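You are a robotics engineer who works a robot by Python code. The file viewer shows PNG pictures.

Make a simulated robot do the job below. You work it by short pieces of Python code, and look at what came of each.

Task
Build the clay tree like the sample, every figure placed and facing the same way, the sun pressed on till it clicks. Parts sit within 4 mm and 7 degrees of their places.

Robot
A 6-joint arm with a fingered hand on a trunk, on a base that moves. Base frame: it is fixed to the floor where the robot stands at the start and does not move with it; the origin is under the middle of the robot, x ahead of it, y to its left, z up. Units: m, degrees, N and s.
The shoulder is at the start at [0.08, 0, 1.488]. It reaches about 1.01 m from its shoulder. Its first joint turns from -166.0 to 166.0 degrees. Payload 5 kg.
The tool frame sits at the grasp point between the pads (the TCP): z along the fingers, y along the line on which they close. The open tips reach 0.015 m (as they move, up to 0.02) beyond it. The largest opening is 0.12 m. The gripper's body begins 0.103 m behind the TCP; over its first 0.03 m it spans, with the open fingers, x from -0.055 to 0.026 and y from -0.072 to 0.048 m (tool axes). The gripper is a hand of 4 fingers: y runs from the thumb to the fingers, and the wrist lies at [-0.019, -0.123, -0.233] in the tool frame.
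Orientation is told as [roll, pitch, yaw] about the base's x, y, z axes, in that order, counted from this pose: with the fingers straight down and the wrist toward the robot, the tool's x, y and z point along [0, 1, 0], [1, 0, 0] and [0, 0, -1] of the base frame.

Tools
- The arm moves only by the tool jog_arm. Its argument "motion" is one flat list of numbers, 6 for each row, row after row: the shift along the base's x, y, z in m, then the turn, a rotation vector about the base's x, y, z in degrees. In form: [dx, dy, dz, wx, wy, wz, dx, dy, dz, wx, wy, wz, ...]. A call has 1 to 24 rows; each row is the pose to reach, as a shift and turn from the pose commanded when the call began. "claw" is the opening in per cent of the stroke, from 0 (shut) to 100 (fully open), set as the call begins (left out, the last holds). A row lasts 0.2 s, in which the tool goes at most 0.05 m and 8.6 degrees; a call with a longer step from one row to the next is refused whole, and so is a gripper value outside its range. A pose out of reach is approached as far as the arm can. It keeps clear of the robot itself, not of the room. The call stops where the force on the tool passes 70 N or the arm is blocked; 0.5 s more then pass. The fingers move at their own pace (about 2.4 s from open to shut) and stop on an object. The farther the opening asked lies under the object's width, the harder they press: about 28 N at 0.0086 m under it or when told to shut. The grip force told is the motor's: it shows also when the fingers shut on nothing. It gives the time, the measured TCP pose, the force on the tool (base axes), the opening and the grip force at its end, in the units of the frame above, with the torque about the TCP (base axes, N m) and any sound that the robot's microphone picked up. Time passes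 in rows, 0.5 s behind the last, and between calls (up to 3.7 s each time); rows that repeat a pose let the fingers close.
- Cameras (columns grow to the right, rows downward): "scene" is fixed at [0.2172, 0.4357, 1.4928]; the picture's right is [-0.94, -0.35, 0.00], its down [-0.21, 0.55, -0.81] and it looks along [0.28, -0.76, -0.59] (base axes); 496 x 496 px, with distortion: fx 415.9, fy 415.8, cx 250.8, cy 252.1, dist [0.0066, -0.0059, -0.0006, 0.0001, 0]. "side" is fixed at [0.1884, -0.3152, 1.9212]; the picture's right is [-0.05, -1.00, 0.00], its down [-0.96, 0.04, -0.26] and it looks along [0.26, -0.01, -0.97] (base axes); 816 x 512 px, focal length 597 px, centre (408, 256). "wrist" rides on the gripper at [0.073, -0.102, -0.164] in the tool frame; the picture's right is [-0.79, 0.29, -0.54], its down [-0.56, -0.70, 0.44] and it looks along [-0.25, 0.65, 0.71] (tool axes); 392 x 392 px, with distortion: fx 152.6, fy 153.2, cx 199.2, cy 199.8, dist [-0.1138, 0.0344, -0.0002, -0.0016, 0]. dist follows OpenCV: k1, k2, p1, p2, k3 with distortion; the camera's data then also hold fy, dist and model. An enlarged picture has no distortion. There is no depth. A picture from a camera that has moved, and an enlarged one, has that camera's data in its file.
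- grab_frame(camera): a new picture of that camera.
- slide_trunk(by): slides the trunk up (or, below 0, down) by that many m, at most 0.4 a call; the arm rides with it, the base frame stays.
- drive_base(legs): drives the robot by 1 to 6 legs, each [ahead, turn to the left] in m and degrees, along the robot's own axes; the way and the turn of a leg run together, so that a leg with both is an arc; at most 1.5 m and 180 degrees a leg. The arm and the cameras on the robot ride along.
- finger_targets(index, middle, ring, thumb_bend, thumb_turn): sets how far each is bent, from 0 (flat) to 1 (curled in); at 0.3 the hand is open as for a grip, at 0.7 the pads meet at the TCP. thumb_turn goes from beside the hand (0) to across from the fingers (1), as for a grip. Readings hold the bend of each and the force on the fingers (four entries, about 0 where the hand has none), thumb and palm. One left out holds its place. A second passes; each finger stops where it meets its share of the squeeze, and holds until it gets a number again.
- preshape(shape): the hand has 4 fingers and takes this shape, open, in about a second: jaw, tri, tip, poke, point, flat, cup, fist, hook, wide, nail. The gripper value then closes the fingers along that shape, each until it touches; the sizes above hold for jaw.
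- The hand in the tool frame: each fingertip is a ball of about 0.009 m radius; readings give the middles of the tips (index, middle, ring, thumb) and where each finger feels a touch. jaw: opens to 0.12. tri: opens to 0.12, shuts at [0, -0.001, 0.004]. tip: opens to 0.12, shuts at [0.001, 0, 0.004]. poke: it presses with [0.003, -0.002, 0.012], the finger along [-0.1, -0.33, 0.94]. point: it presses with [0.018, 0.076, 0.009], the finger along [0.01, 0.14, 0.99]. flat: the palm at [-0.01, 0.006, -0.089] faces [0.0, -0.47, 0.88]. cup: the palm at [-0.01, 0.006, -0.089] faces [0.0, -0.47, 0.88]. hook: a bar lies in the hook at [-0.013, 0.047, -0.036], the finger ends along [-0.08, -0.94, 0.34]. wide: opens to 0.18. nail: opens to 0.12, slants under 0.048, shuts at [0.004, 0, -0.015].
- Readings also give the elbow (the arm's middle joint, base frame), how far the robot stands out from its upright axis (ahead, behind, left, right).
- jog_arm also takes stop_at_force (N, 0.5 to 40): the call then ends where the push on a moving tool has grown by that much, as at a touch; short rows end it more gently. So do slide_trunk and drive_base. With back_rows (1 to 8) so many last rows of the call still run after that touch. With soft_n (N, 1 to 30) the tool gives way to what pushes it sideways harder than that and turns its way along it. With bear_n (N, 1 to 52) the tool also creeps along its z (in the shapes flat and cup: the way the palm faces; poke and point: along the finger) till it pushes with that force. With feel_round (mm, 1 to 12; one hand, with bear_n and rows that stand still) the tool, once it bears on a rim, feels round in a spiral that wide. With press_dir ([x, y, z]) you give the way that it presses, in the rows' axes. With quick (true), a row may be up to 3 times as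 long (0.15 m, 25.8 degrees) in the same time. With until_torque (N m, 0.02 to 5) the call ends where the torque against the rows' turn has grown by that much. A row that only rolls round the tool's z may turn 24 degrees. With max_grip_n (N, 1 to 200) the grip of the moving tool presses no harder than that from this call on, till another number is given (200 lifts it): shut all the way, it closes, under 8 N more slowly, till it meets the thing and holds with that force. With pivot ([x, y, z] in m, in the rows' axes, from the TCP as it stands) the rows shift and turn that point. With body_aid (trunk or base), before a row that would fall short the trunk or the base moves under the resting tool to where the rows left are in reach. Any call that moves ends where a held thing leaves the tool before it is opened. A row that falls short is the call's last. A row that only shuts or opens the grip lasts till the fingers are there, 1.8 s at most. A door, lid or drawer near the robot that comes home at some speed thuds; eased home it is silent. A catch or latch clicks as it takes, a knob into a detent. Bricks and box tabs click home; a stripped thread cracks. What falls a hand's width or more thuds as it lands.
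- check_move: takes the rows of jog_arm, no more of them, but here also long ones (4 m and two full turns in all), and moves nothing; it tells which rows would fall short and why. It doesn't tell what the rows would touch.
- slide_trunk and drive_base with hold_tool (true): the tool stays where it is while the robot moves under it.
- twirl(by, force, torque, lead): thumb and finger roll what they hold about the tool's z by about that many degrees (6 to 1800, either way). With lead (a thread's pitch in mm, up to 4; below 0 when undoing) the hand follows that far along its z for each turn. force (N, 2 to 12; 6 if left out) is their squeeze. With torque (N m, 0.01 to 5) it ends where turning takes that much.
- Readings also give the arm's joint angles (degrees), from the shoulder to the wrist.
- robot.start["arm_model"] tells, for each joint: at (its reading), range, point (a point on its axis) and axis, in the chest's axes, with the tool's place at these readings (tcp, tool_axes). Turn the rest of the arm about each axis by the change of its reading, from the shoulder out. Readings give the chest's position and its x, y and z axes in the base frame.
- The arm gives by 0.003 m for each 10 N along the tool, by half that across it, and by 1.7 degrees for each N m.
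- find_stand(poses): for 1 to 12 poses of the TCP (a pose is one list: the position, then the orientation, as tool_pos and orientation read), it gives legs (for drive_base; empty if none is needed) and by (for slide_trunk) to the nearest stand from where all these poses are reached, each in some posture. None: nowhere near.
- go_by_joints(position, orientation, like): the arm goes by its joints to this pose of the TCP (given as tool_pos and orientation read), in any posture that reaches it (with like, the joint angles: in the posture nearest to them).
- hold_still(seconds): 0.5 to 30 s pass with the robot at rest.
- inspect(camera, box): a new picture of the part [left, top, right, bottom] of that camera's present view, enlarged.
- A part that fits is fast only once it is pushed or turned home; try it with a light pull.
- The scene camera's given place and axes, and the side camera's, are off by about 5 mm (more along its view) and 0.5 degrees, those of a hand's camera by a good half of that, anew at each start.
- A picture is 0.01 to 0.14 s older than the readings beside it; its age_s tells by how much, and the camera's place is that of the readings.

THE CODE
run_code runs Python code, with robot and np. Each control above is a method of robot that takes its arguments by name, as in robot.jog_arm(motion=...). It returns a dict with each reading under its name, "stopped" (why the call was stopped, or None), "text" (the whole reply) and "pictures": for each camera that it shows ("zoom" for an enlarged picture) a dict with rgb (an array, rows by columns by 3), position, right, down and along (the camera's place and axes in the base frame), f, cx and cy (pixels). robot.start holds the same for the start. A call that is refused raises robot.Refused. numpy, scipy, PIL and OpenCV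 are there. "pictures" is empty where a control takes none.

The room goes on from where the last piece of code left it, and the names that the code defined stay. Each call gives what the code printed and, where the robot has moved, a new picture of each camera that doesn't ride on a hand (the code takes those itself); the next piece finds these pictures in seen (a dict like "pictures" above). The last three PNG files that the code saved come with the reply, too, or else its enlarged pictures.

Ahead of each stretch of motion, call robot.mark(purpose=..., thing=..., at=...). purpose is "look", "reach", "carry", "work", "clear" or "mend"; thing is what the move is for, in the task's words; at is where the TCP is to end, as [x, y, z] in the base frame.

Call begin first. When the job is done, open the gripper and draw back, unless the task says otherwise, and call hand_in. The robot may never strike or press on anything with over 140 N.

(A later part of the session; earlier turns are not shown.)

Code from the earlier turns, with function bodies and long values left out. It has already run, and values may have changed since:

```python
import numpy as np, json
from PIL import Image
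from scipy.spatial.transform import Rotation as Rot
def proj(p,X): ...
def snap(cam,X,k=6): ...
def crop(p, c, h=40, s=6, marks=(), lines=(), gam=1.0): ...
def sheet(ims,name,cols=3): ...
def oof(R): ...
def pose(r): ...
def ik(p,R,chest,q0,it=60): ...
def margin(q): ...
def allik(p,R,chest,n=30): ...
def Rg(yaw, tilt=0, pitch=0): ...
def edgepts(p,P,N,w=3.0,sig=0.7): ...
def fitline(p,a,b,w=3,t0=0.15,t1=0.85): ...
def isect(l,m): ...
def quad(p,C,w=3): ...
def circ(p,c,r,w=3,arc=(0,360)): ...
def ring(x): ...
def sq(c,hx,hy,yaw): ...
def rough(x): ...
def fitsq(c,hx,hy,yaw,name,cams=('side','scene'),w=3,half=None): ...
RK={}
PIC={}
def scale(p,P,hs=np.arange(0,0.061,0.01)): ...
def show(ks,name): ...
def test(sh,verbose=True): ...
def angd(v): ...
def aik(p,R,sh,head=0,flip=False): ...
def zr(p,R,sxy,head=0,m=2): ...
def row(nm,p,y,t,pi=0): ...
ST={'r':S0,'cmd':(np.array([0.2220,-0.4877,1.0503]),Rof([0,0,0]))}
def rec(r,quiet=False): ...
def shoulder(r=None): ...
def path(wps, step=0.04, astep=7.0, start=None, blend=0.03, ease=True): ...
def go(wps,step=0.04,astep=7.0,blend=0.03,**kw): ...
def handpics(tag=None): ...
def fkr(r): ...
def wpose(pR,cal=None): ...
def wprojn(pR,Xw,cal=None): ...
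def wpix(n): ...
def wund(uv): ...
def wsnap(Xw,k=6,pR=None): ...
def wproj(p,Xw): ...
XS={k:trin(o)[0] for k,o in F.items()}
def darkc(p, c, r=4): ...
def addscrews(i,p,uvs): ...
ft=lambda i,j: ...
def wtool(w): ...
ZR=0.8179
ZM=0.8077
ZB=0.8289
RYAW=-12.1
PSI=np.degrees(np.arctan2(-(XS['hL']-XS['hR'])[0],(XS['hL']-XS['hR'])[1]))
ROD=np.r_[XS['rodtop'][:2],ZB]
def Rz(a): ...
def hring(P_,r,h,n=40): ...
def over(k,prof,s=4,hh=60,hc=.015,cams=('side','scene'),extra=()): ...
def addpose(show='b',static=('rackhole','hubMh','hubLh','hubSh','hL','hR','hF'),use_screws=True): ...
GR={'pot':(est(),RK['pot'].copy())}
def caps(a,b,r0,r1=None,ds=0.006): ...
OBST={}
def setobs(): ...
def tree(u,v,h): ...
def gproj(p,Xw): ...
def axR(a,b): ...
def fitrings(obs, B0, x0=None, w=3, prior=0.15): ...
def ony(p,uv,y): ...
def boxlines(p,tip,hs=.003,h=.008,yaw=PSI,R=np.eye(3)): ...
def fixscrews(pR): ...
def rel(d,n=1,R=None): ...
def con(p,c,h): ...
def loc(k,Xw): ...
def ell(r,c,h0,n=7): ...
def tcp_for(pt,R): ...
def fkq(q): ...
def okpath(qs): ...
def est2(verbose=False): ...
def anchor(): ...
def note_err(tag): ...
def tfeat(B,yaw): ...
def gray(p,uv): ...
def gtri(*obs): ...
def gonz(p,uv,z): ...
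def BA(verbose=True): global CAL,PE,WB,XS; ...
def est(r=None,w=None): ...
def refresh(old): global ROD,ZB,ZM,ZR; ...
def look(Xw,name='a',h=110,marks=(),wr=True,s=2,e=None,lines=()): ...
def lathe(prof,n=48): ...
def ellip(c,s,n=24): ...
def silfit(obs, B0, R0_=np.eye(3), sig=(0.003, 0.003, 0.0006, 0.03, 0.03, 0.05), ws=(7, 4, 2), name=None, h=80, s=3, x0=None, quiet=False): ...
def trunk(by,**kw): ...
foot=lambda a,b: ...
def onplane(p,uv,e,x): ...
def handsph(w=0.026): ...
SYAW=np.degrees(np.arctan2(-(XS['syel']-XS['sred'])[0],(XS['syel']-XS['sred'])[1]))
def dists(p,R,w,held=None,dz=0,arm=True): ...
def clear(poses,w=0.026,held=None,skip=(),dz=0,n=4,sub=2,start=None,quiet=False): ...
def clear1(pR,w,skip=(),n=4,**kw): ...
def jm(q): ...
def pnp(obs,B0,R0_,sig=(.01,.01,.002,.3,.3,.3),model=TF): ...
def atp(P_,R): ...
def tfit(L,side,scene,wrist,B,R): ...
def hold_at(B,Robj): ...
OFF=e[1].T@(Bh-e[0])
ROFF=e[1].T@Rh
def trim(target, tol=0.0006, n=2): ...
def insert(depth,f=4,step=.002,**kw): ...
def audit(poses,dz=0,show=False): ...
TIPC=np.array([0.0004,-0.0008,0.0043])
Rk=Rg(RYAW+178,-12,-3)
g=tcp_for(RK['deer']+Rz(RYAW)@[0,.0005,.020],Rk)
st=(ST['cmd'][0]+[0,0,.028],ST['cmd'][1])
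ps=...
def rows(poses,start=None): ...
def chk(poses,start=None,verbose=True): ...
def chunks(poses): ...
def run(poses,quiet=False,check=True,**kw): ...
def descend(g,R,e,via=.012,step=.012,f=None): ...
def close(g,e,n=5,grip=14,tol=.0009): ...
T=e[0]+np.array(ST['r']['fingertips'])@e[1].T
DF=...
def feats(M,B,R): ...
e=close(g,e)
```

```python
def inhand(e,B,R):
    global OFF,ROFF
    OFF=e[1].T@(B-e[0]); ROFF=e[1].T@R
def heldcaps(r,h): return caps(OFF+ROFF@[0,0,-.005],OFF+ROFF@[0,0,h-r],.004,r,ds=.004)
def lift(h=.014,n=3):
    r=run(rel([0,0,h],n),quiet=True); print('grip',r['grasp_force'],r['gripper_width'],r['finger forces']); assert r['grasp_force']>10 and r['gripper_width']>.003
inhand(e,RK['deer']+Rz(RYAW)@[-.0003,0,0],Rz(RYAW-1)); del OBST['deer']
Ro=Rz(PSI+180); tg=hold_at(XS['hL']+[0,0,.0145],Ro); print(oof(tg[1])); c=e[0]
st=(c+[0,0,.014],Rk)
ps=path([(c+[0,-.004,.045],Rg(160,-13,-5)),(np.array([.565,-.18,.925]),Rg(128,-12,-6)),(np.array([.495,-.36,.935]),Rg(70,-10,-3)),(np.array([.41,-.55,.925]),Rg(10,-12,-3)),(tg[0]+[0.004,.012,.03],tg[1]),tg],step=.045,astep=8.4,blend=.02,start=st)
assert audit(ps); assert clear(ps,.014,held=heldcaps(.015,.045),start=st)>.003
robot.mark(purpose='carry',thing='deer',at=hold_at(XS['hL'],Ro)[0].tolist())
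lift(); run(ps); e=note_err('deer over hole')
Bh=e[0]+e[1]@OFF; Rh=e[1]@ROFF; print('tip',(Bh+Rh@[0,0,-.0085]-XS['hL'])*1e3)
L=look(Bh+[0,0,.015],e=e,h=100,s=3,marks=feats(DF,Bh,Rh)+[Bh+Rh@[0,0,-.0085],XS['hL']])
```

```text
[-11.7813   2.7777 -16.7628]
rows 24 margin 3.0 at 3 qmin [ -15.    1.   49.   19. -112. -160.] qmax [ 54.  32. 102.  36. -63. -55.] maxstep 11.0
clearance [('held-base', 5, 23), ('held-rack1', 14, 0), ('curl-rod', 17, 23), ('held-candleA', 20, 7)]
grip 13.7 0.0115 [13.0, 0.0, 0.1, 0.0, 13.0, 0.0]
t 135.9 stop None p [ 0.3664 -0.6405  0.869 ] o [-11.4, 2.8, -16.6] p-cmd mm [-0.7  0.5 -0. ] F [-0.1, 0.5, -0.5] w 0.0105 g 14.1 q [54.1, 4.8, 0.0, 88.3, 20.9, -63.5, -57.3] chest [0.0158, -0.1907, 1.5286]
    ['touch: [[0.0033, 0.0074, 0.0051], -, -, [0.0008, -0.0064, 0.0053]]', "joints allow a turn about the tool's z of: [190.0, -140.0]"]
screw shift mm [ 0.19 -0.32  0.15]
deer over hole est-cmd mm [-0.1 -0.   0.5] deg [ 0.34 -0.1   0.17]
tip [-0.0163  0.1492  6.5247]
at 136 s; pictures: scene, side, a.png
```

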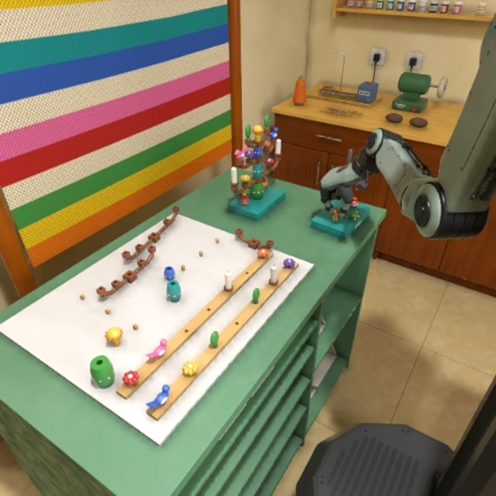

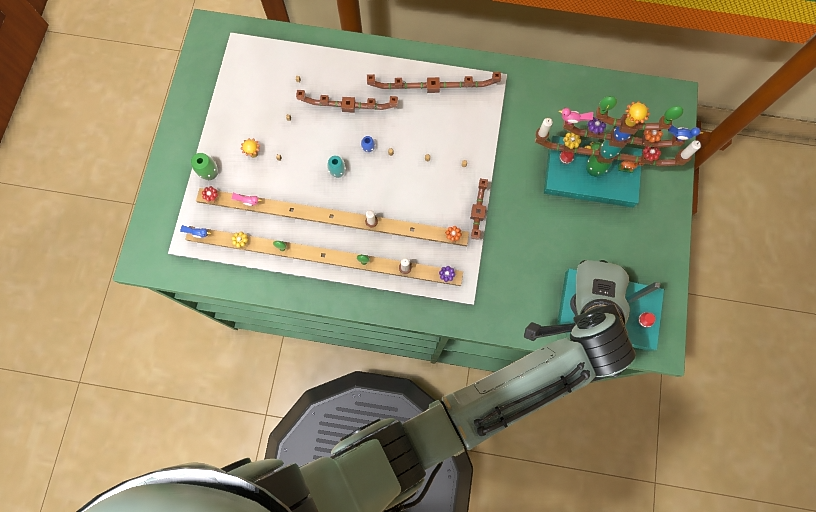

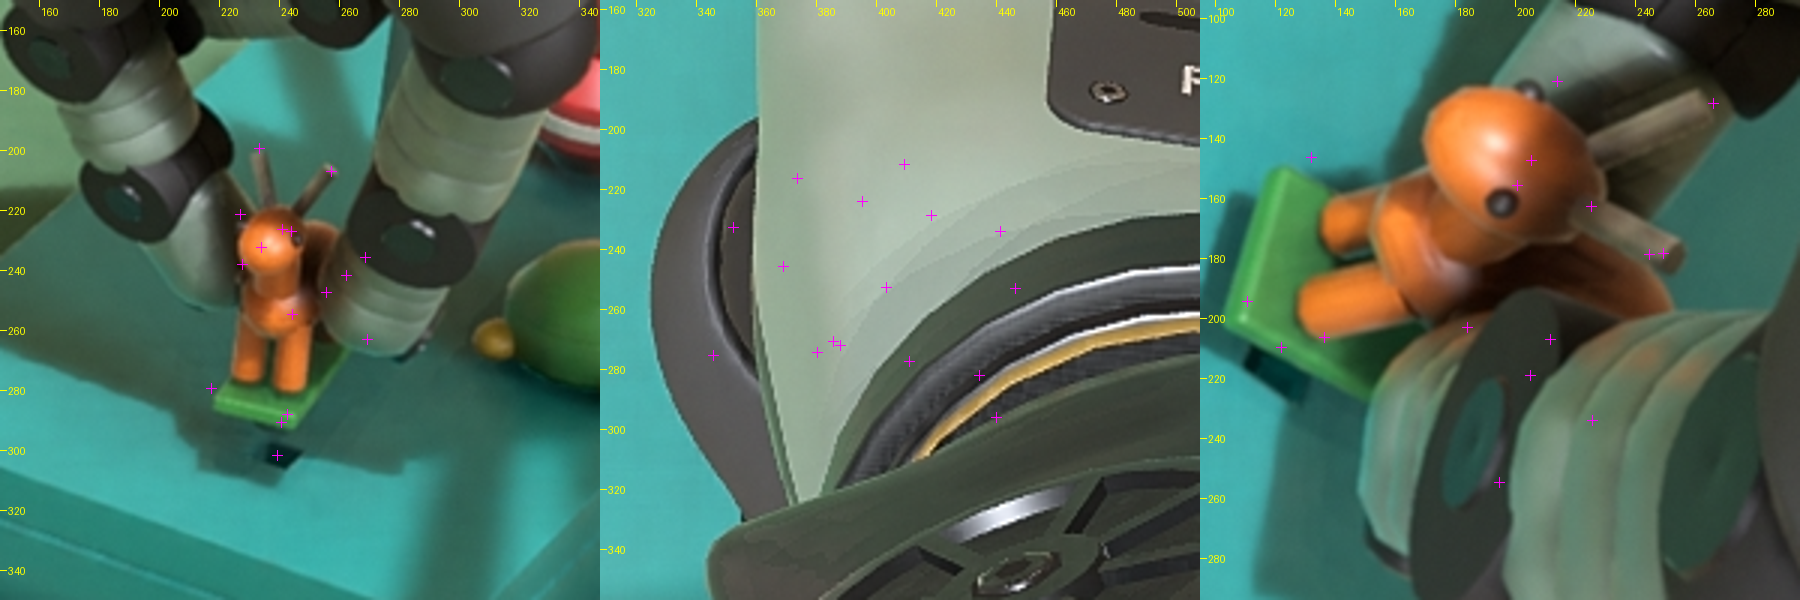

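```python
def view(items,name='a',cols=3,size=480):
    ims=[]
    for it in items:
        p,c,h=it[:3]; kw=it[3] if len(it)>3 else {}; s=max(1,size//(2*h)); c=np.round(c).astype(int)
        ims.append(crop(p,c,h,s,**kw)); print('tile',len(ims)-1,'x0,y0',c[0]-h,c[1]-h,'scale',s)
    sheet(ims,name,cols)
a,b=PIC['deer']['side'],PIC['deer']['scene']
view([(a,(415,255),60),(b,(255,245),80),(L['scene'],(245,250),60),(L['wrist'],(180,180),80)],cols=2,size=960)
```

```text
tile 0 x0,y0 355 195 scale 8
tile 1 x0,y0 175 165 scale 6
tile 2 x0,y0 185 190 scale 8
tile 3 x0,y0 100 100 scale 6
at 136 s; pictures: a.png
```

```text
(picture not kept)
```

```python
M={}
for k,u,v in(('aR',(414.25,249.75),(271.3,186.3)),('aL',(422.75,215),(246,174)),('eR',(448.5,258.9),(286.7,187.3)),('eL',(454.4,233.25),(267.8,178)),('dR1',(378.5,269.4),(250,262.5)),('dR2',(399.75,273.5),(263.3,250.5)),('dR3',(421.4,276.4),(275.5,238.2)),('p2',(368,284),(241.3,312.5)),('p4',(456.5,298.25),(293.7,262))):
    Xf,m=gtri((a,u),(b,v)); M[k]=loc('deer',Xf); print(k,M[k],round(m*1e3,2))
print(loc('deer',gonz(b,(212.7,297),ZR+M['p2'][2]*1e-3)))
```

```text
aR [-5.6 -8.9 45.3] 0.14
aL [ 6.3 -9.  45. ] 0.05
eR [ -4.  -18.   36.5] 0.01
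eL [  4.8 -17.9  36.4] 0.05
dR1 [-6.5  7.2 21.6] 0.14
dR2 [-6.7  0.2 21.6] 0.15
dR3 [-6.5 -6.9 21.6] 0.19
p2 [-6.2 14.6  2.5] 0.12
p4 [ -6.  -14.8   2.2] 0.07
[ 7.2 14.6  2.5]
at 136 s; pictures: none, as the robot has not moved
```

```python
for k in('orange','pot','candleA','empty','deer','pink','red','purple','candleB','leafA','turtle','leafB','yellow','blue'): RK[k]=RK[k]+Rz(RYAW)@[.0004,0,0]
DF={'eL':(4.4,-18,36.5),'eR':(-4.4,-18,36.5),'aL':(5.95,-9,45.1),'aR':(-5.95,-9,45.1),'p3':(6.6,-14.6,2.4),'p4':(-6.6,-14.6,2.4),'p3h':(6.3,-14.3,2.4)}
b,w_=L['scene'],L['wrist']
B1,R1=pnp([(b,'aR',(233.1,201)),(b,'aL',(257.25,206.25)),(b,'eL',(246,229.6)),(b,'eR',(227.75,225.4)),(b,'p4',(218.5,283.1)),(b,'p3',(245.5,289.4)),(w_,'eL',(195.7,161.8)),(w_,'eR',(204.7,125.3)),(w_,'aL',(253.3,179.3)),(w_,'p3h',(109,200.3)),(w_,'p4',(123.3,150.8))],Bh,Rh,sig=(.003,.003,.002,.1,.1,.1),model=DF)
def rep(B,R,hole,yaw0):
    eu=Rot.from_matrix(R@Rz(yaw0).T).as_euler('xyz',degrees=True); print('tip-hole mm',((B+R@[0,0,-.0085]-hole)*1e3).round(1),'rot err',eu.round(1))
rep(B1,R1,XS['hL'],PSI+180)
print('hole by wrist',(gonz(w_,(121,216),ZB)-XS['hL'])*1e3)
```

```text
res [ 0.3  0.2 -0.   0.3  0.   0.1  0.7  0.3  1.1  0.2  0.   0.1  0.5 -0.3  0.3 -0.4 -0.3 -0.   0.5 -0.3 -0.1 -0.3]
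tip-hole mm [0.1 1.  6. ] rot err [1.8 1.  7.6]
hole by wrist [-1.6782  0.0115  0.    ]
at 136 s; pictures: none, as the robot has not moved
```

```python
def aim(hole,Ro,e,h=.003,n=2):
    # from the measured pose e, bring the held part's peg tip to h above the hole
    ST['cmd']=e; tg=hold_at(np.array(hole)+[0,0,.0085+h],Ro)
    ps=path([tg],step=.006,astep=4,ease=False); run(ps,quiet=True)
    e=est2(); d=tg[0]-e[0]; print('aim err mm',(-d*1e3).round(1))
    if np.hypot(*d[:2])>.0007: run(rel([.85*d[0],.85*d[1],0]),quiet=True,check=False)
    return tg
inhand(e,B1,R1); aim(XS['hL'],Rz(PSI+180),e)
e=insert(.0135); Bh=e[0]+e[1]@OFF; Rh=e[1]@ROFF; print('origin-hole',(Bh-XS['hL'])*1e3)
L=look(XS['hL']+[0,0,.018],e=e,h=100,s=3,marks=feats(DF,XS['hL'],Rz(PSI+180)))
```

```text
aim err mm [-0.5  0.3 -0.8]
t 139.0 stop stopped in row 7: the force on the tool changed by as much as was asked; the commanded pose now lies on the row's line, as far along as the tool got p [ 0.3664 -0.6415  0.8546] o [-13.1, 1.3, -24.2] p-cmd mm [0. 0. 0.] F [0.3, -0.6, 2.1] w 0.0099 g 13.8 q [52.2, 2.6, 0.0, 87.8, 16.1, -55.8, -48.7] chest [0.0156, -0.1902, 1.5285]
    ['touch: [[0.0017, 0.0086, 0.0058], -, -, [0.0014, -0.0056, 0.0051]]', "joints allow a turn about the tool's z of: [180.0, -130.0]", "stopped in row 7: the force on the tool changed by as much as was asked; the commanded pose now lies on the row's line, as far along as the tool got"]
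went mm [  0.3  -0.7 -11.5]
origin-hole [-0.3271 -0.5348 -0.8054]
at 139 s; pictures: scene, side, a.png
```

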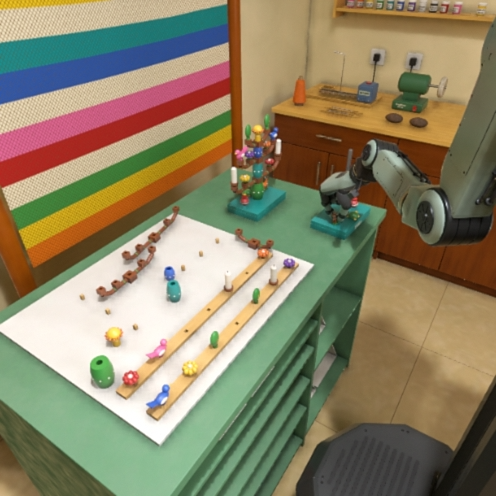

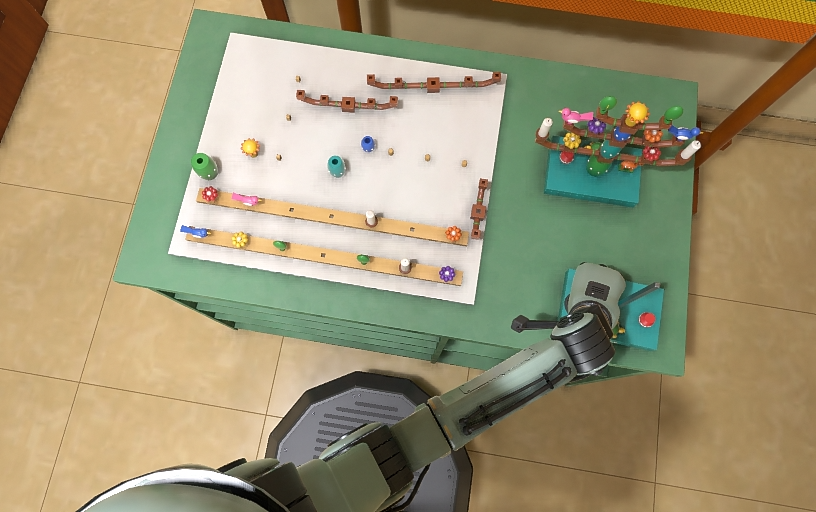

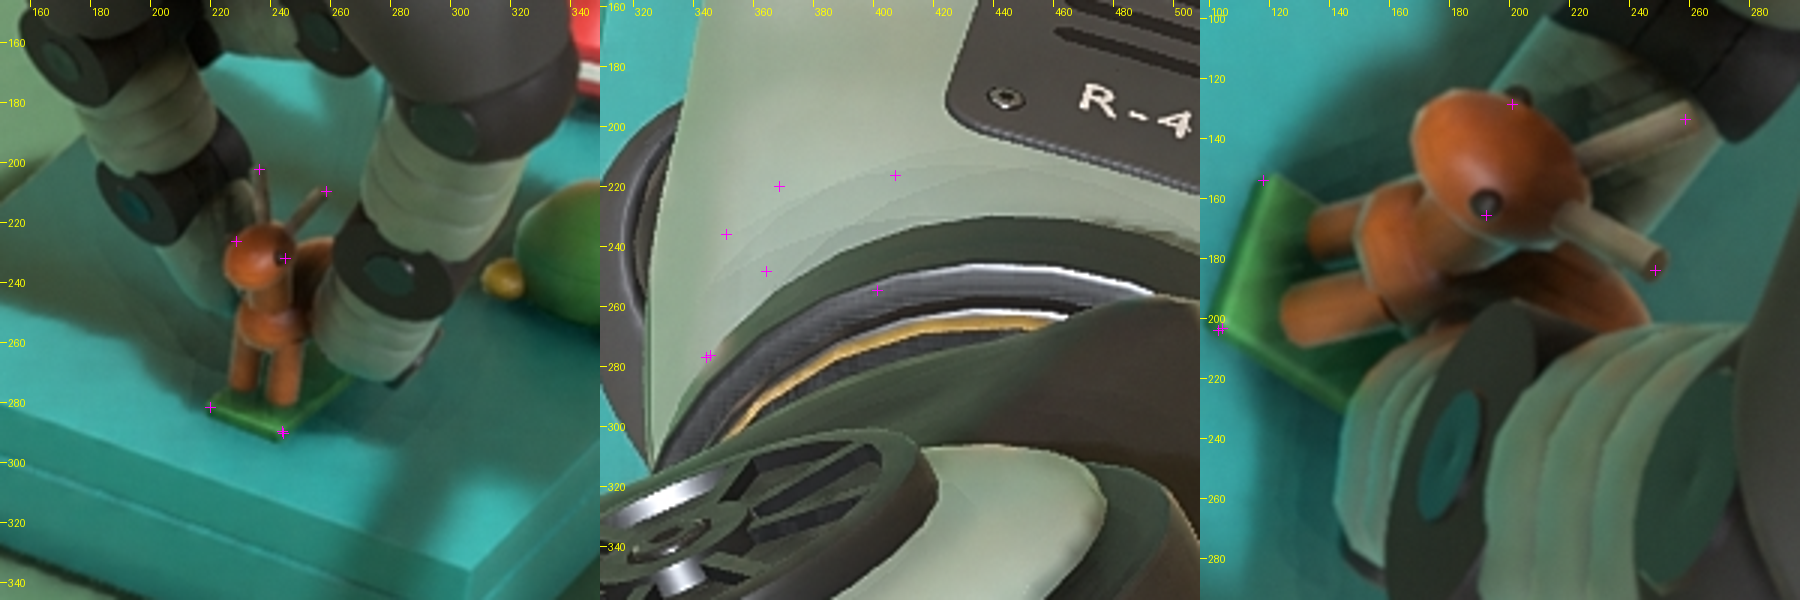

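```python
def barrel(r0,r1,H,n=13): return [(r0+(r1-r0)*np.sin(np.pi*t),H*t) for t in np.linspace(0,1,n)]
BEAD={'green':(16.5,21,58),'teal':(13,17,52),'bluebead':(9.7,14,36)}
SC=np.r_[((XS['syel']+XS['sred'])/2)[:2],ZB]; BH={'green':0,'teal':.076,'bluebead':.146}
ims=[]
for k,(r0,r1,H) in BEAD.items():
    a,b=PIC[k]['side'],PIC[k]['scene']; m=lathe(barrel(r0,r1,H))
    B,R=silfit([(a,m,[(100,300)]),(b,m,[(0,360)])],RK[k],sig=(.003,.003,.002,.001,.001,.001),ws=(6,3,2),name='t')
    ims.append(Image.open('t.png').copy()); RK[k]=np.r_[B[:2],ZM]
sheet(ims,'a',2)
ims=[]
for k,(r0,r1,H) in BEAD.items():
    c=SC+[0,0,BH[k]]; p=snap('scene',c+[0,0,H/2e3]); ims.append(crop(p,proj(p,c+[0,0,H/2e3]),70,3,lines=[proj(p,hring(c,r,h)) for r,h in((r0,0),(r1,H/2),(r0,H))],marks=[proj(p,c+Rz(SYAW+a_)@[r1*1e-3,0,H/2e3]) for a_ in range(0,225,45)]))
for k,(r0,r1,H) in BEAD.items():
    p=PIC[k]['scene']; c=RK[k]; ims.append(crop(p,proj(p,c+[0,0,H/2e3]),70,3,marks=[proj(p,c+Rz(a_)@[r1*1e-3,0,H/2e3]) for a_ in range(45,225,45)]))
sheet(ims,'b',3)
```

```text
shift mm [-0.48  0.48  1.13] rot [ 0.  0. -0.] res [-0.1, -1.1]
shift mm [ 1.05  0.24 -1.83] rot [-0. -0. -0.] res [0.3, 0.1]
shift mm [ 0.37 -0.14 -1.42] rot [-0.  0. -0.] res [-0.2, -0.3]
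at 139 s; pictures: t.png, a.png, b.png
```

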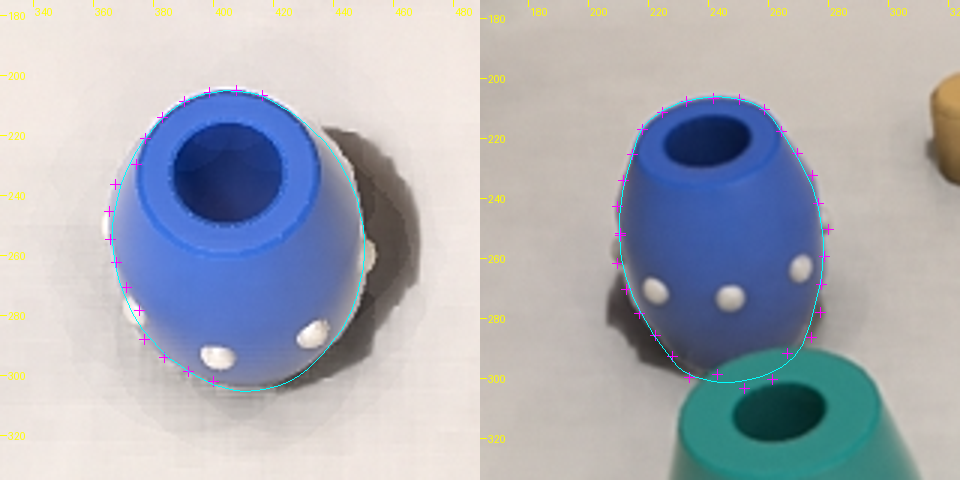

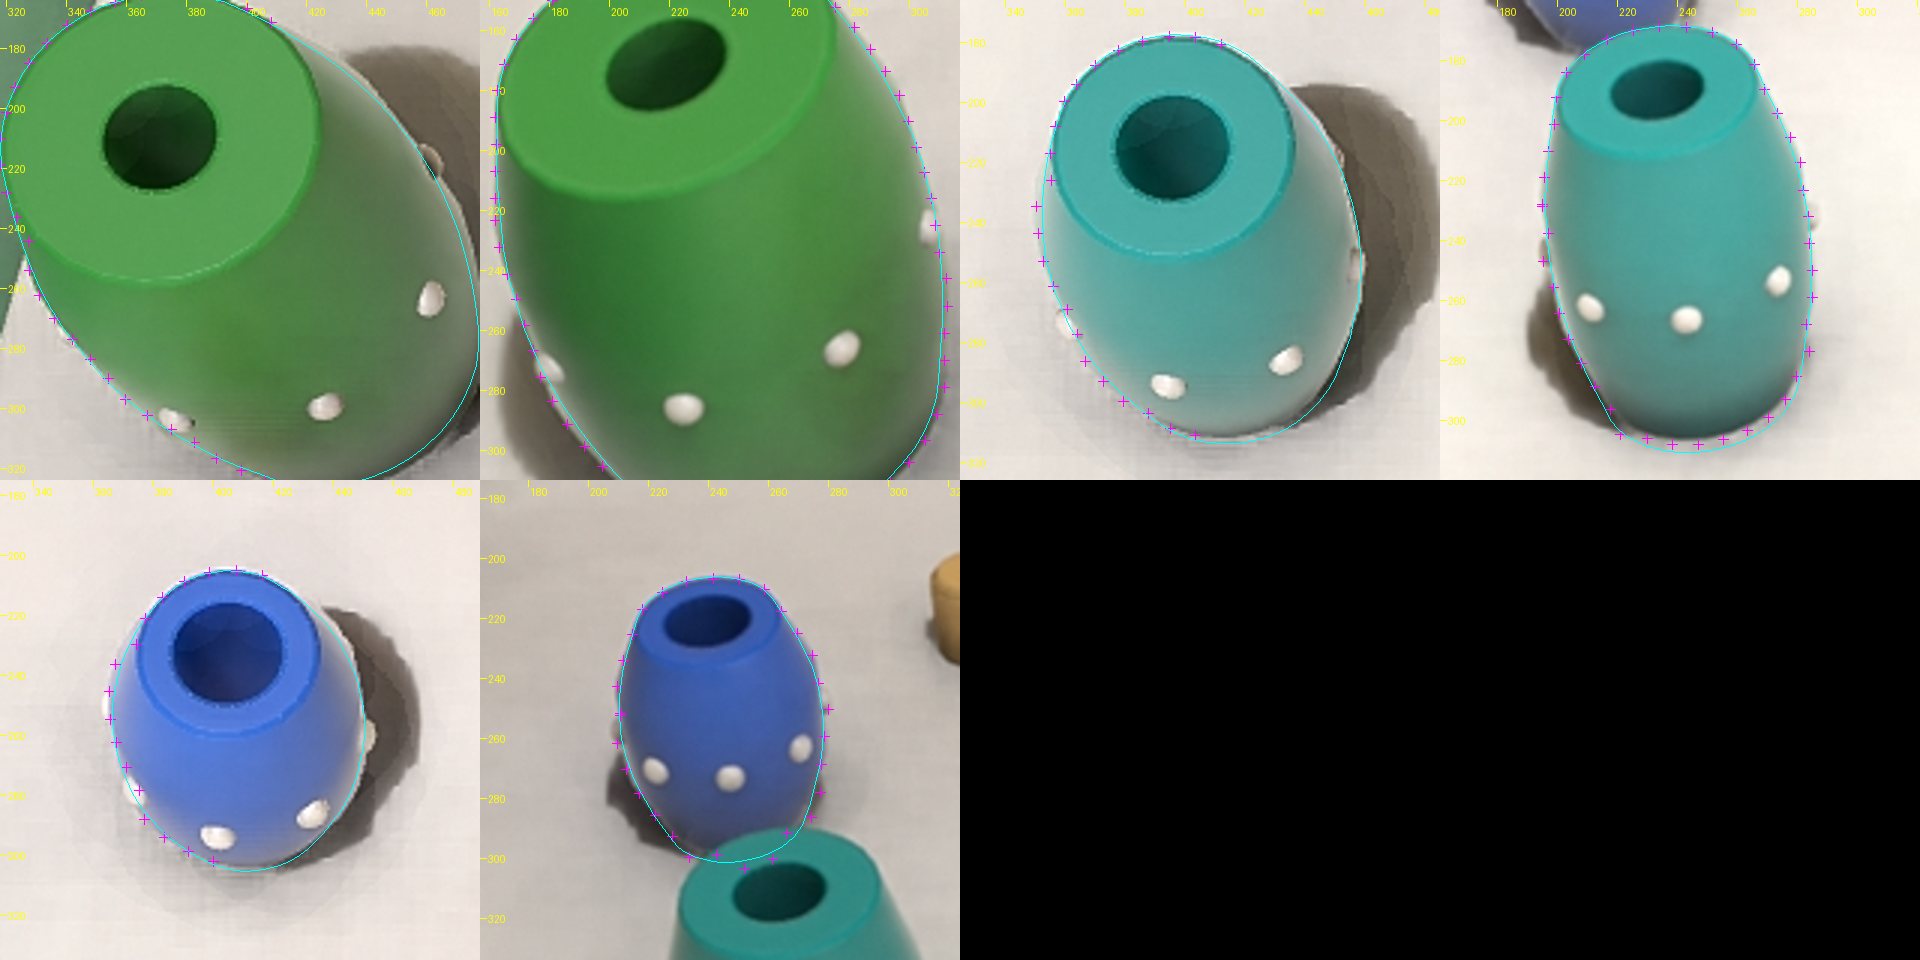

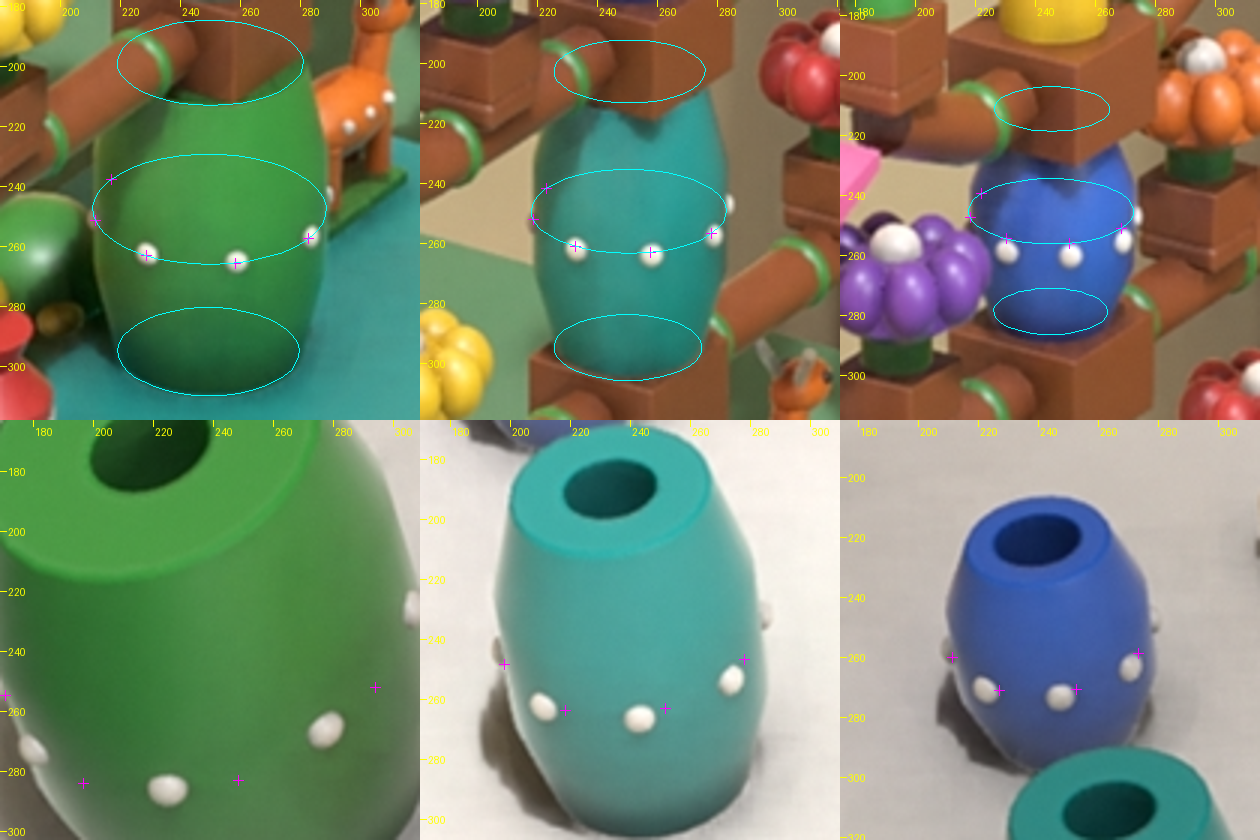

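```python
np.set_printoptions(suppress=True,precision=4,linewidth=150)
for k,v in XS.items(): print(k,np.round(v,4))
for k,v in RK.items(): print('RK',k,np.round(v,4))
print(BEAD,ROD,PSI,SC,SYAW,TIPC); print(list(OBST)); print(ST['cmd']); print({k:v for k,v in ST['r'].items() if k not in('text','pictures')})
print(list(PIC))
```

```text
hL [ 0.3669 -0.6408  0.8302]
hR [ 0.3356 -0.7566  0.8303]
hF [ 0.3244 -0.6915  0.8302]
rackhole [ 0.567  -0.1803  0.8192]
hubSh [ 0.5626 -0.4673  0.8271]
hubLh [ 0.8454 -0.3941  0.8271]
hubMh [ 0.8076 -0.2172  0.8272]
L0 [ 0.8479 -0.2661  0.8512]
L1 [ 0.8468 -0.322   0.8371]
L2 [ 0.844  -0.466   0.8371]
L3 [ 0.8428 -0.5221  0.8512]
M0 [ 0.8186 -0.1238  0.8512]
M1 [ 0.8133 -0.1695  0.8372]
M2 [ 0.802  -0.2649  0.8372]
M3 [ 0.7966 -0.3105  0.8512]
S0 [ 0.6136 -0.4782  0.8471]
S1 [ 0.5118 -0.4564  0.8471]
rodtop [ 0.3612 -0.7016  1.0393]
red [0.6169 0.0544 0.8396]
yellow [ 0.5221 -0.007   0.8395]
orange [ 0.5163 -0.4151  0.8396]
purple [ 0.4382 -0.3983  0.8396]
syel [ 0.6554 -0.6324  0.937 ]
sred [ 0.6255 -0.7732  0.9372]
spur [ 0.6506 -0.6559  1.0055]
greentop [0.6733 0.0651 0.8679]
tealtop [ 0.6631 -0.1932  0.8616]
RK orange [ 0.5167 -0.4151  0.8193]
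RK pot [ 0.5335 -0.3369  0.8193]
RK candleA [ 0.5503 -0.2586  0.8193]
RK empty [ 0.567  -0.1804  0.8193]
RK deer [ 0.5838 -0.1022  0.8193]
RK pink [ 0.6005 -0.0239  0.8193]
RK red [0.6173 0.0543 0.8193]
RK purple [ 0.4386 -0.3984  0.8193]
RK candleB [ 0.4554 -0.3201  0.8193]
RK leafA [ 0.4721 -0.2419  0.8193]
RK turtle [ 0.4889 -0.1636  0.8193]
RK leafB [ 0.5057 -0.0854  0.8193]
RK yellow [ 0.5224 -0.0072  0.8193]
RK blue [0.5392 0.0711 0.8193]
RK green [0.6729 0.0655 0.809 ]
RK teal [ 0.6641 -0.1929  0.809 ]
RK bluebead [ 0.7135 -0.2558  0.809 ]
RK sun [ 0.7108 -0.0229  0.8091]
{'green': (16.5, 21, 58), 'teal': (13, 17, 52), 'bluebead': (9.7, 14, 36)} [ 0.3612 -0.7016  0.8302] -15.124784032067893 [ 0.6404 -0.7028  0.8302] -11.992060019276668 [ 0.0004 -0.0008  0.0043]
['rod', 'sample', 'orange', 'purple', 'red', 'yellow', 'candleA', 'candleB', 'leafA', 'leafB', 'pink', 'blue', 'green', 'teal', 'bluebead', 'sun', 'L', 'M', 'S', 'potP', 'pin0', 'pin1', 'pin2', 'pin3', 'pin4', 'pin5', 'turtleP']
(array([ 0.3664, -0.6415,  0.8546]), array([[ 0.3946,  0.9119, -0.1131],
       [ 0.8905, -0.4098, -0.1977],
       [-0.2266, -0.0227, -0.9737]]))
{'stopped': "stopped in row 7: the force on the tool changed by as much as was asked; the commanded pose now lies on the row's line, as far along as the tool got", 'clock': 139.0, 'tool_pos': [0.3664, -0.6415, 0.8546], 'orientation': [-13.1, 1.3, -24.2], 'wrist_force': [0.3, -0.6, 2.1], 'wrist_torque': [0.0, -0.01, 0.0], 'gripper_width': 0.0099, 'grasp_force': 13.8, 'shape': 'tip', 'bend': [0.66, 1.0, 1.0, 0.68, 1.0], 'finger forces': [11.9, 0.0, 0.1, 0.0, 11.8, 0.0], 'fingertips': [[0.0015, 0.014, 0.0058], [-0.0102, -0.002, -0.0685], [-0.0327, -0.0045, -0.0769], [0.0015, -0.0138, 0.0027]], 'touch': [[0.0017, 0.0086, 0.0058], None, None,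 [0.0014, -0.0056, 0.0051]], 'joint angles': [52.2, 2.6, 0.0, 87.8, 16.1, -55.8, -48.7], 'elbow': [0.1227, -0.2575, 1.1237], "joints allow a turn about the tool's z of": [180.0, -130.0], 'trunk travel left (down, up)': [-0.809, 0.031], 'robot x, y, heading': [0.0172, -0.1892, -11.2], 'stands out': [0.489, 0.296, 0.338, 0.421], 'chest position': [0.0156, -0.1902, 1.5285], 'chest axes': [[0.9808, -0.1949, 0.0001], [0.1949, 0.9808, 0.0], [-0.0001, 0.0001, 1.0]], 'stopped in row 7': "the force on the tool changed by as much as was asked; the commanded pose now lies on the row's line, as far along as the tool got"}
['orange', 'pot', 'candleA', 'empty', 'deer', 'pink', 'red', 'purple', 'candleB', 'leafA', 'turtle', 'leafB', 'yellow', 'blue', 'green', 'teal', 'bluebead', 'sun']
at 139 s; pictures: none, as the robot has not moved
```

```python
for cam in ('scene','side'):
    p=robot.grab_frame(camera=cam)['pictures'][cam]; Image.fromarray(p['rgb']).resize((p['rgb'].shape[1]*2,p['rgb'].shape[0]*2),Image.BICUBIC).save(cam+'.png')
```

```text
at 139 s; pictures: scene.png, side.png
```

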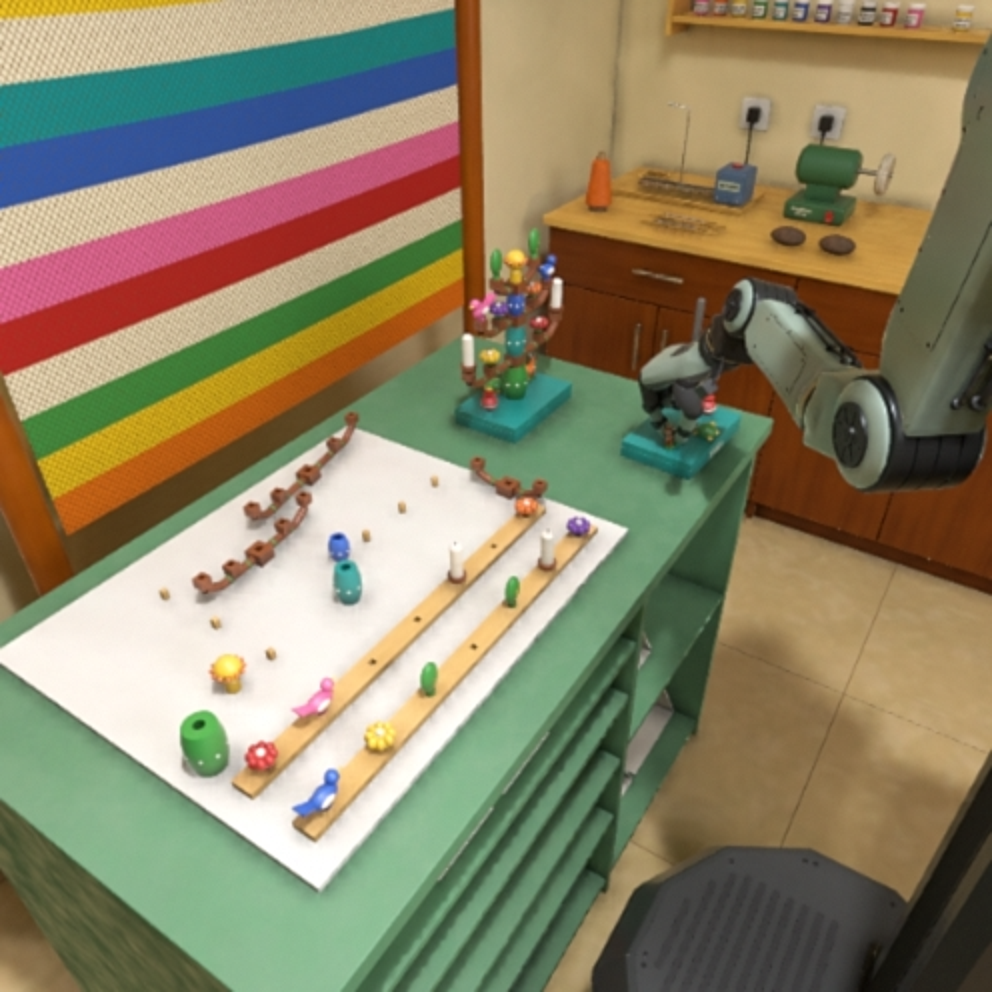

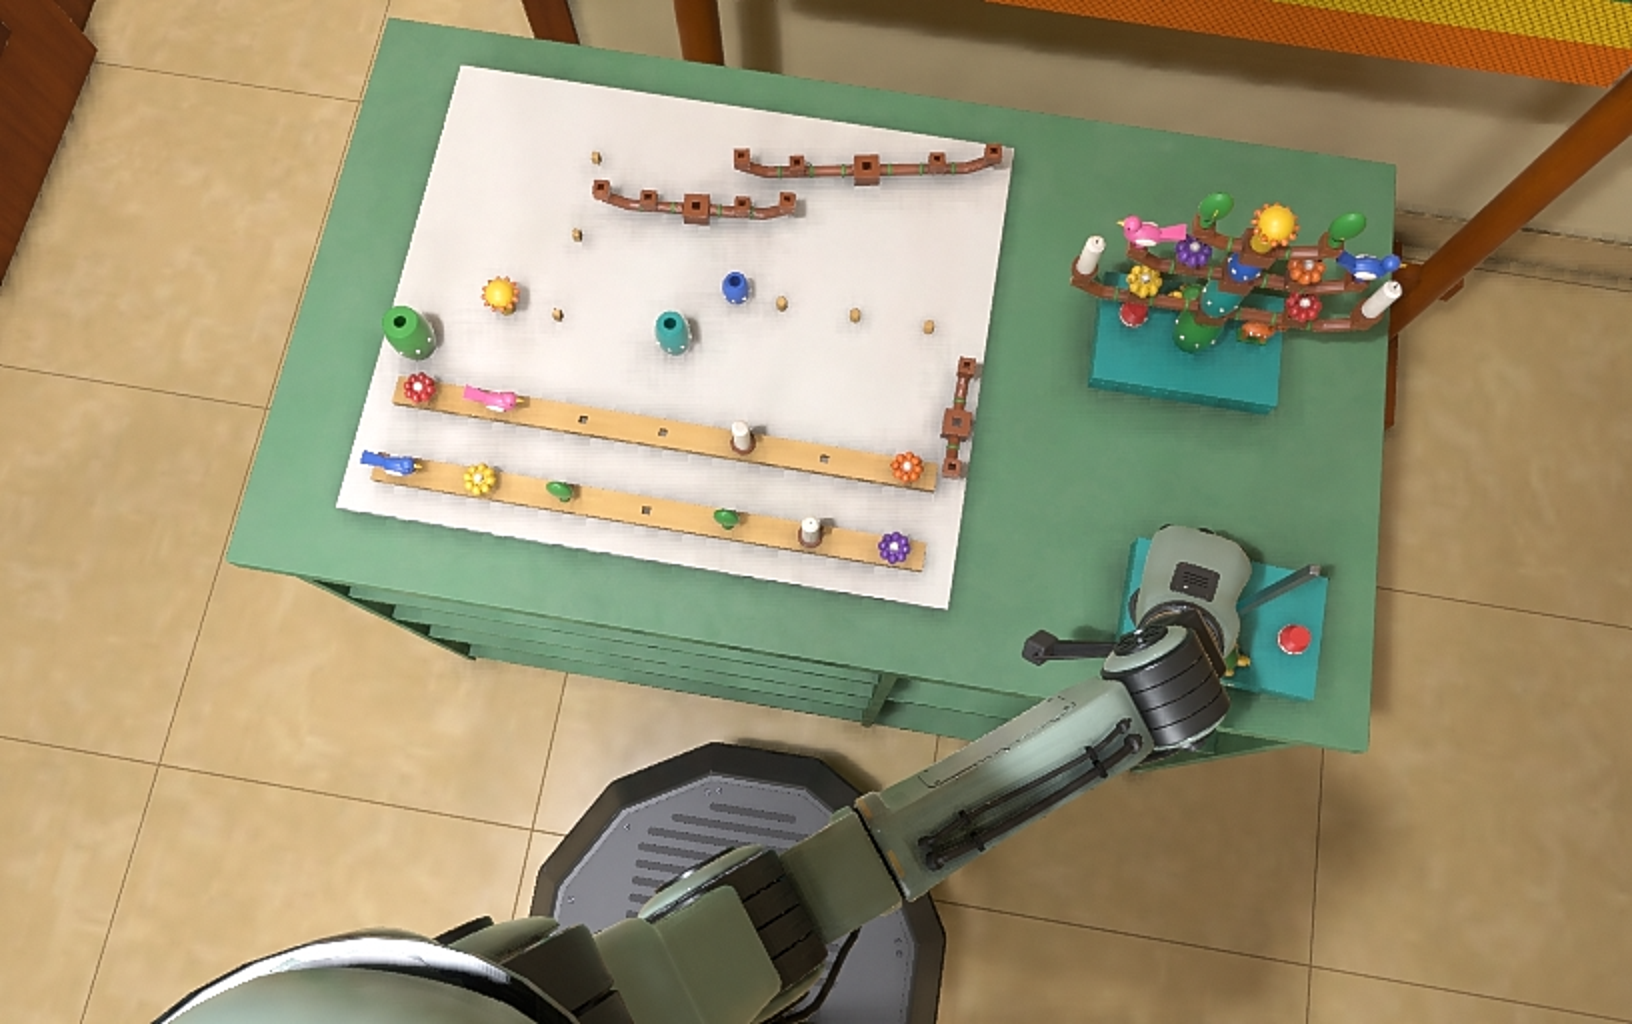

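```python
e=anchor()
hL=XS['hL']; U=Rz(PSI)@[0,1,0]; V=Rz(PSI)@[1,0,0]; UP=np.array([0,0,1.])
OBST['deerP']=np.r_[caps(hL-U*.012+UP*.018,hL+U*.012+UP*.018,.008),caps(hL+U*.012+UP*.02,hL+U*.016+UP*.038,.008,.010)]
for w in(.03,.036,.042): clear1(e,w,skip=('deerP',))
G=np.array([*XS['greentop'][:2],.809])
print('pick')
for yaw in(-65,-55,-45,-35,-20,25):
  for tilt in(25,):
    for h in(.036,):
        R=Rg(yaw,tilt); g=tcp_for(G+[0,0,h],R); print(yaw,tilt,h,end=' '); clear1((g,R),.056,skip=('green',),n=3); audit([(g,R)])
print('place')
for yaw in(PSI-20,PSI-10,PSI,PSI+10,PSI+20):
  for tilt in(22,25,30):
        R=Rg(yaw,tilt); g=tcp_for(tree(0,0,.036),R); print(round(yaw),tilt,end=' '); clear1((g,R),.054,n=4,dz=-.2)
```

```text
clearance [('itip-base', 10, 0), ('ttip-base', 12, 0), ('curl-rod', 14, 0), ('palm-rod', 19, 0)]
clearance [('itip-base', 9, 0), ('ttip-base', 12, 0), ('curl-rod', 14, 0), ('palm-rod', 19, 0)]
clearance [('itip-base', 9, 0), ('ttip-base', 12, 0), ('curl-rod', 14, 0), ('palm-rod', 19, 0)]
pick
-65 25 0.036 clearance [('curl-red', 20, 0), ('itip-mat', 26, 0), ('ttip-mat', 27, 0)]
rows 1 margin 34.8 at 0 qmin [-49.  27.  47. -46. -67. 128.] qmax [-49.  27.  47. -46. -67. 128.] maxstep 0
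-55 25 0.036 clearance [('curl-red', 25, 0), ('ttip-rack1', 25, 0), ('itip-mat', 26, 0)]
rows 1 margin 38.1 at 0 qmin [-48.  22.  55. -44. -61. 116.] qmax [-48.  22.  55. -44. -61. 116.] maxstep 0
-45 25 0.036 clearance [('ttip-rack1', 21, 0), ('ttip-red', 24, 0), ('thumb-red', 25, 0)]
rows 1 margin 34.5 at 0 qmin [-45.  19.  60. -40. -55. 104.] qmax [-45.  19.  60. -40. -55. 104.] maxstep 0
-35 25 0.036 clearance [('ttip-red', 17, 0), ('ttip-rack1', 18, 0), ('thumb-red', 19, 0)]
rows 1 margin 32.1 at 0 qmin [-42.  16.  64. -34. -48.  90.] qmax [-42.  16.  64. -34. -48.  90.] maxstep 0
-20 25 0.036 clearance [('ttip-red', 8, 0), ('thumb-red', 11, 0), ('ttip-rack1', 17, 0)]
rows 1 margin 30.6 at 0 qmin [-37.  15.  66. -17. -40.  63.] qmax [-37.  15.  66. -17. -40.  63.] maxstep 0
25 25 0.036 clearance [('ttip-red', 2, 0), ('thumb-red', 15, 0), ('ttip-rack1', 18, 0)]
rows 1 margin 36.6 at 0 qmin [-23.  26.  49.  39. -47. -25.] qmax [-23.  26.  49.  39. -47. -25.] maxstep 0
place
-35 22 clearance [('ttip-turtleP', 8, 0), ('palm-rod', 12, 0), ('curl-rod', 12, 0), ('thumb-rod', 21, 0)]
-35 25 clearance [('ttip-turtleP', 8, 0), ('curl-rod', 14, 0), ('palm-rod', 18, 0), ('ttip-rod', 22, 0)]
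-35 30 clearance [('ttip-turtleP', 8, 0), ('curl-rod', 17, 0), ('curl-potP', 19, 0), ('ttip-rod', 22, 0)]
-25 22 clearance [('ttip-turtleP', 7, 0), ('curl-rod', 12, 0), ('palm-rod', 12, 0), ('thumb-rod', 21, 0)]
-25 25 clearance [('ttip-turtleP', 6, 0), ('curl-rod', 14, 0), ('palm-rod', 18, 0), ('ttip-rod', 22, 0)]
-25 30 clearance [('ttip-turtleP', 6, 0), ('curl-rod', 17, 0), ('curl-potP', 20, 0), ('ttip-rod', 22, 0)]
-15 22 clearance [('ttip-turtleP', 6, 0), ('curl-rod', 12, 0), ('palm-rod', 12, 0), ('thumb-rod', 21, 0)]
-15 25 clearance [('ttip-turtleP', 6, 0), ('curl-rod', 14, 0), ('palm-rod', 18, 0), ('ttip-rod', 22, 0)]
-15 30 clearance [('ttip-turtleP', 6, 0), ('curl-rod', 17, 0), ('ttip-rod', 22, 0), ('curl-potP', 22, 0)]
-5 22 clearance [('ttip-turtleP', 7, 0), ('curl-rod', 12, 0), ('palm-rod', 12, 0), ('thumb-rod', 21, 0)]
-5 25 clearance [('ttip-turtleP', 7, 0), ('curl-rod', 14, 0), ('palm-rod', 18, 0), ('ttip-rod', 22, 0)]
-5 30 clearance [('ttip-turtleP', 7, 0), ('curl-rod', 16, 0), ('ttip-rod', 22, 0), ('itip-rod', 22, 0)]
5 22 clearance [('ttip-turtleP', 9, 0), ('curl-rod', 12, 0), ('palm-rod', 12, 0), ('thumb-rod', 21, 0)]
5 25 clearance [('ttip-turtleP', 9, 0), ('curl-rod', 13, 0), ('palm-rod', 17, 0), ('ttip-rod', 22, 0)]
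5 30 clearance [('ttip-turtleP', 9, 0), ('curl-rod', 16, 0), ('ttip-rod', 22, 0), ('itip-rod', 22, 0)]
at 139 s; pictures: 573_zoom.png
```

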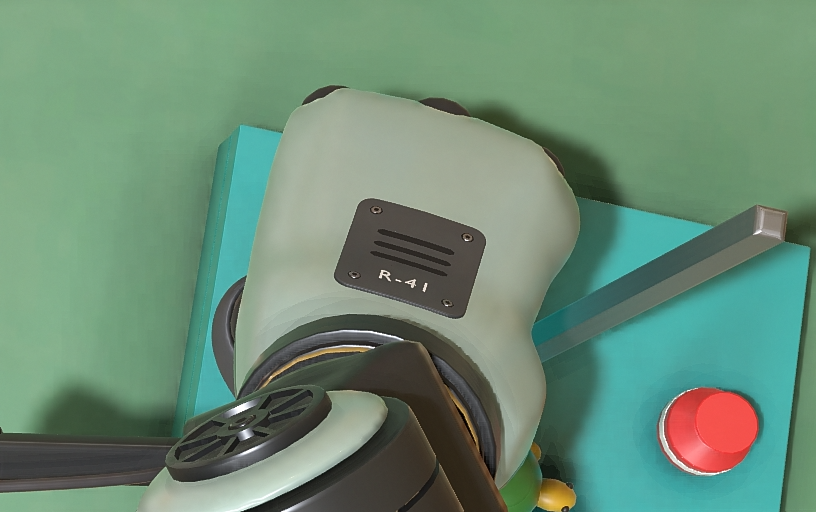

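```python
c,Rc=ST['cmd']
Rp=Rg(-30,25); gG=tcp_for(G+[0,0,.037],Rp)
up=[(c,Rc)]+path([(c+[0,0,.045]+U*.003,Rc)],step=.02,ease=False)
trav=path([(c+[0,0,.075]+U*.03,Rc),(np.array([.47,-.42,.945]),Rg(-26,0)),(gG+[-.02,-.05,.085],Rp),(gG+[0,0,.045],Rp),(gG+[0,0,.015],Rp)],start=up[-1],step=.045)
clear(up,.037,skip=('deerP',)); clear(trav,.06,start=up[-1]); audit(up+trav)
robot.mark(purpose='clear',thing='deer',at=list(map(float,up[-1][0])))
run(up,claw=32)
robot.mark(purpose='reach',thing='green bead',at=list(map(float,gG)))
run(trav,claw=52); e=note_err('above green')
Lk=look(G+[0,0,.035],'a',110,e=e,marks=[e[0]+e[1]@TIPC])
p1=snap('side',hL); p2=snap('scene',hL); view([(p1,proj(p1,hL+UP*.02),110),(p2,proj(p2,hL+UP*.02),110)],'b',2)
```

```text
clearance [('itip-base', 9, 0), ('ttip-base', 12, 0), ('curl-rod', 14, 0), ('palm-rod', 19, 0)]
clearance [('itip-green', 10, 19), ('ttip-green', 11, 19), ('ttip-red', 23, 19), ('curl-green', 23, 19)]
rows 24 margin 5.8 at 12 qmin [-40. -10.  69. -28. -70. -49.] qmax [ 52.  15. 116.  16. -47.  80.] maxstep 10.0
t 141.4 stop None p [ 0.3678 -0.6376  0.9   ] o [-13.2, 1.1, -24.2] p-cmd mm [1.  0.8 0.7] F [-0.8, 0.8, -0.4] w 0.037 g 0.1 q [51.8, 2.0, 0.0, 96.0, 14.6, -63.0, -45.9] chest [0.0156, -0.1902, 1.5286]
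    ["joints allow a turn about the tool's z of: [190.0, -140.0]"]
t 146.0 stop None p [0.6747 0.0648 0.8653] o [25.3, 0.1, -30.0] p-cmd mm [1.8 2.  0.6] F [0.2, 0.3, -0.2] w 0.0617 g 0.0 q [-40.3, 15.0, 0.0, 68.2, -27.8, -46.9, 80.3] chest [0.0159, -0.19, 1.5285]
    ["joints allow a turn about the tool's z of: [80.0, -30.0]"]
screw shift mm [0.18 0.29 0.18]
above green est-cmd mm [2.5 2.8 0.5] deg [ 0.32 -0.09 -0.04]
tile 0 x0,y0 319 135 scale 2
tile 1 x0,y0 140 103 scale 2
at 146 s; pictures: scene, side, a.png, b.png
```

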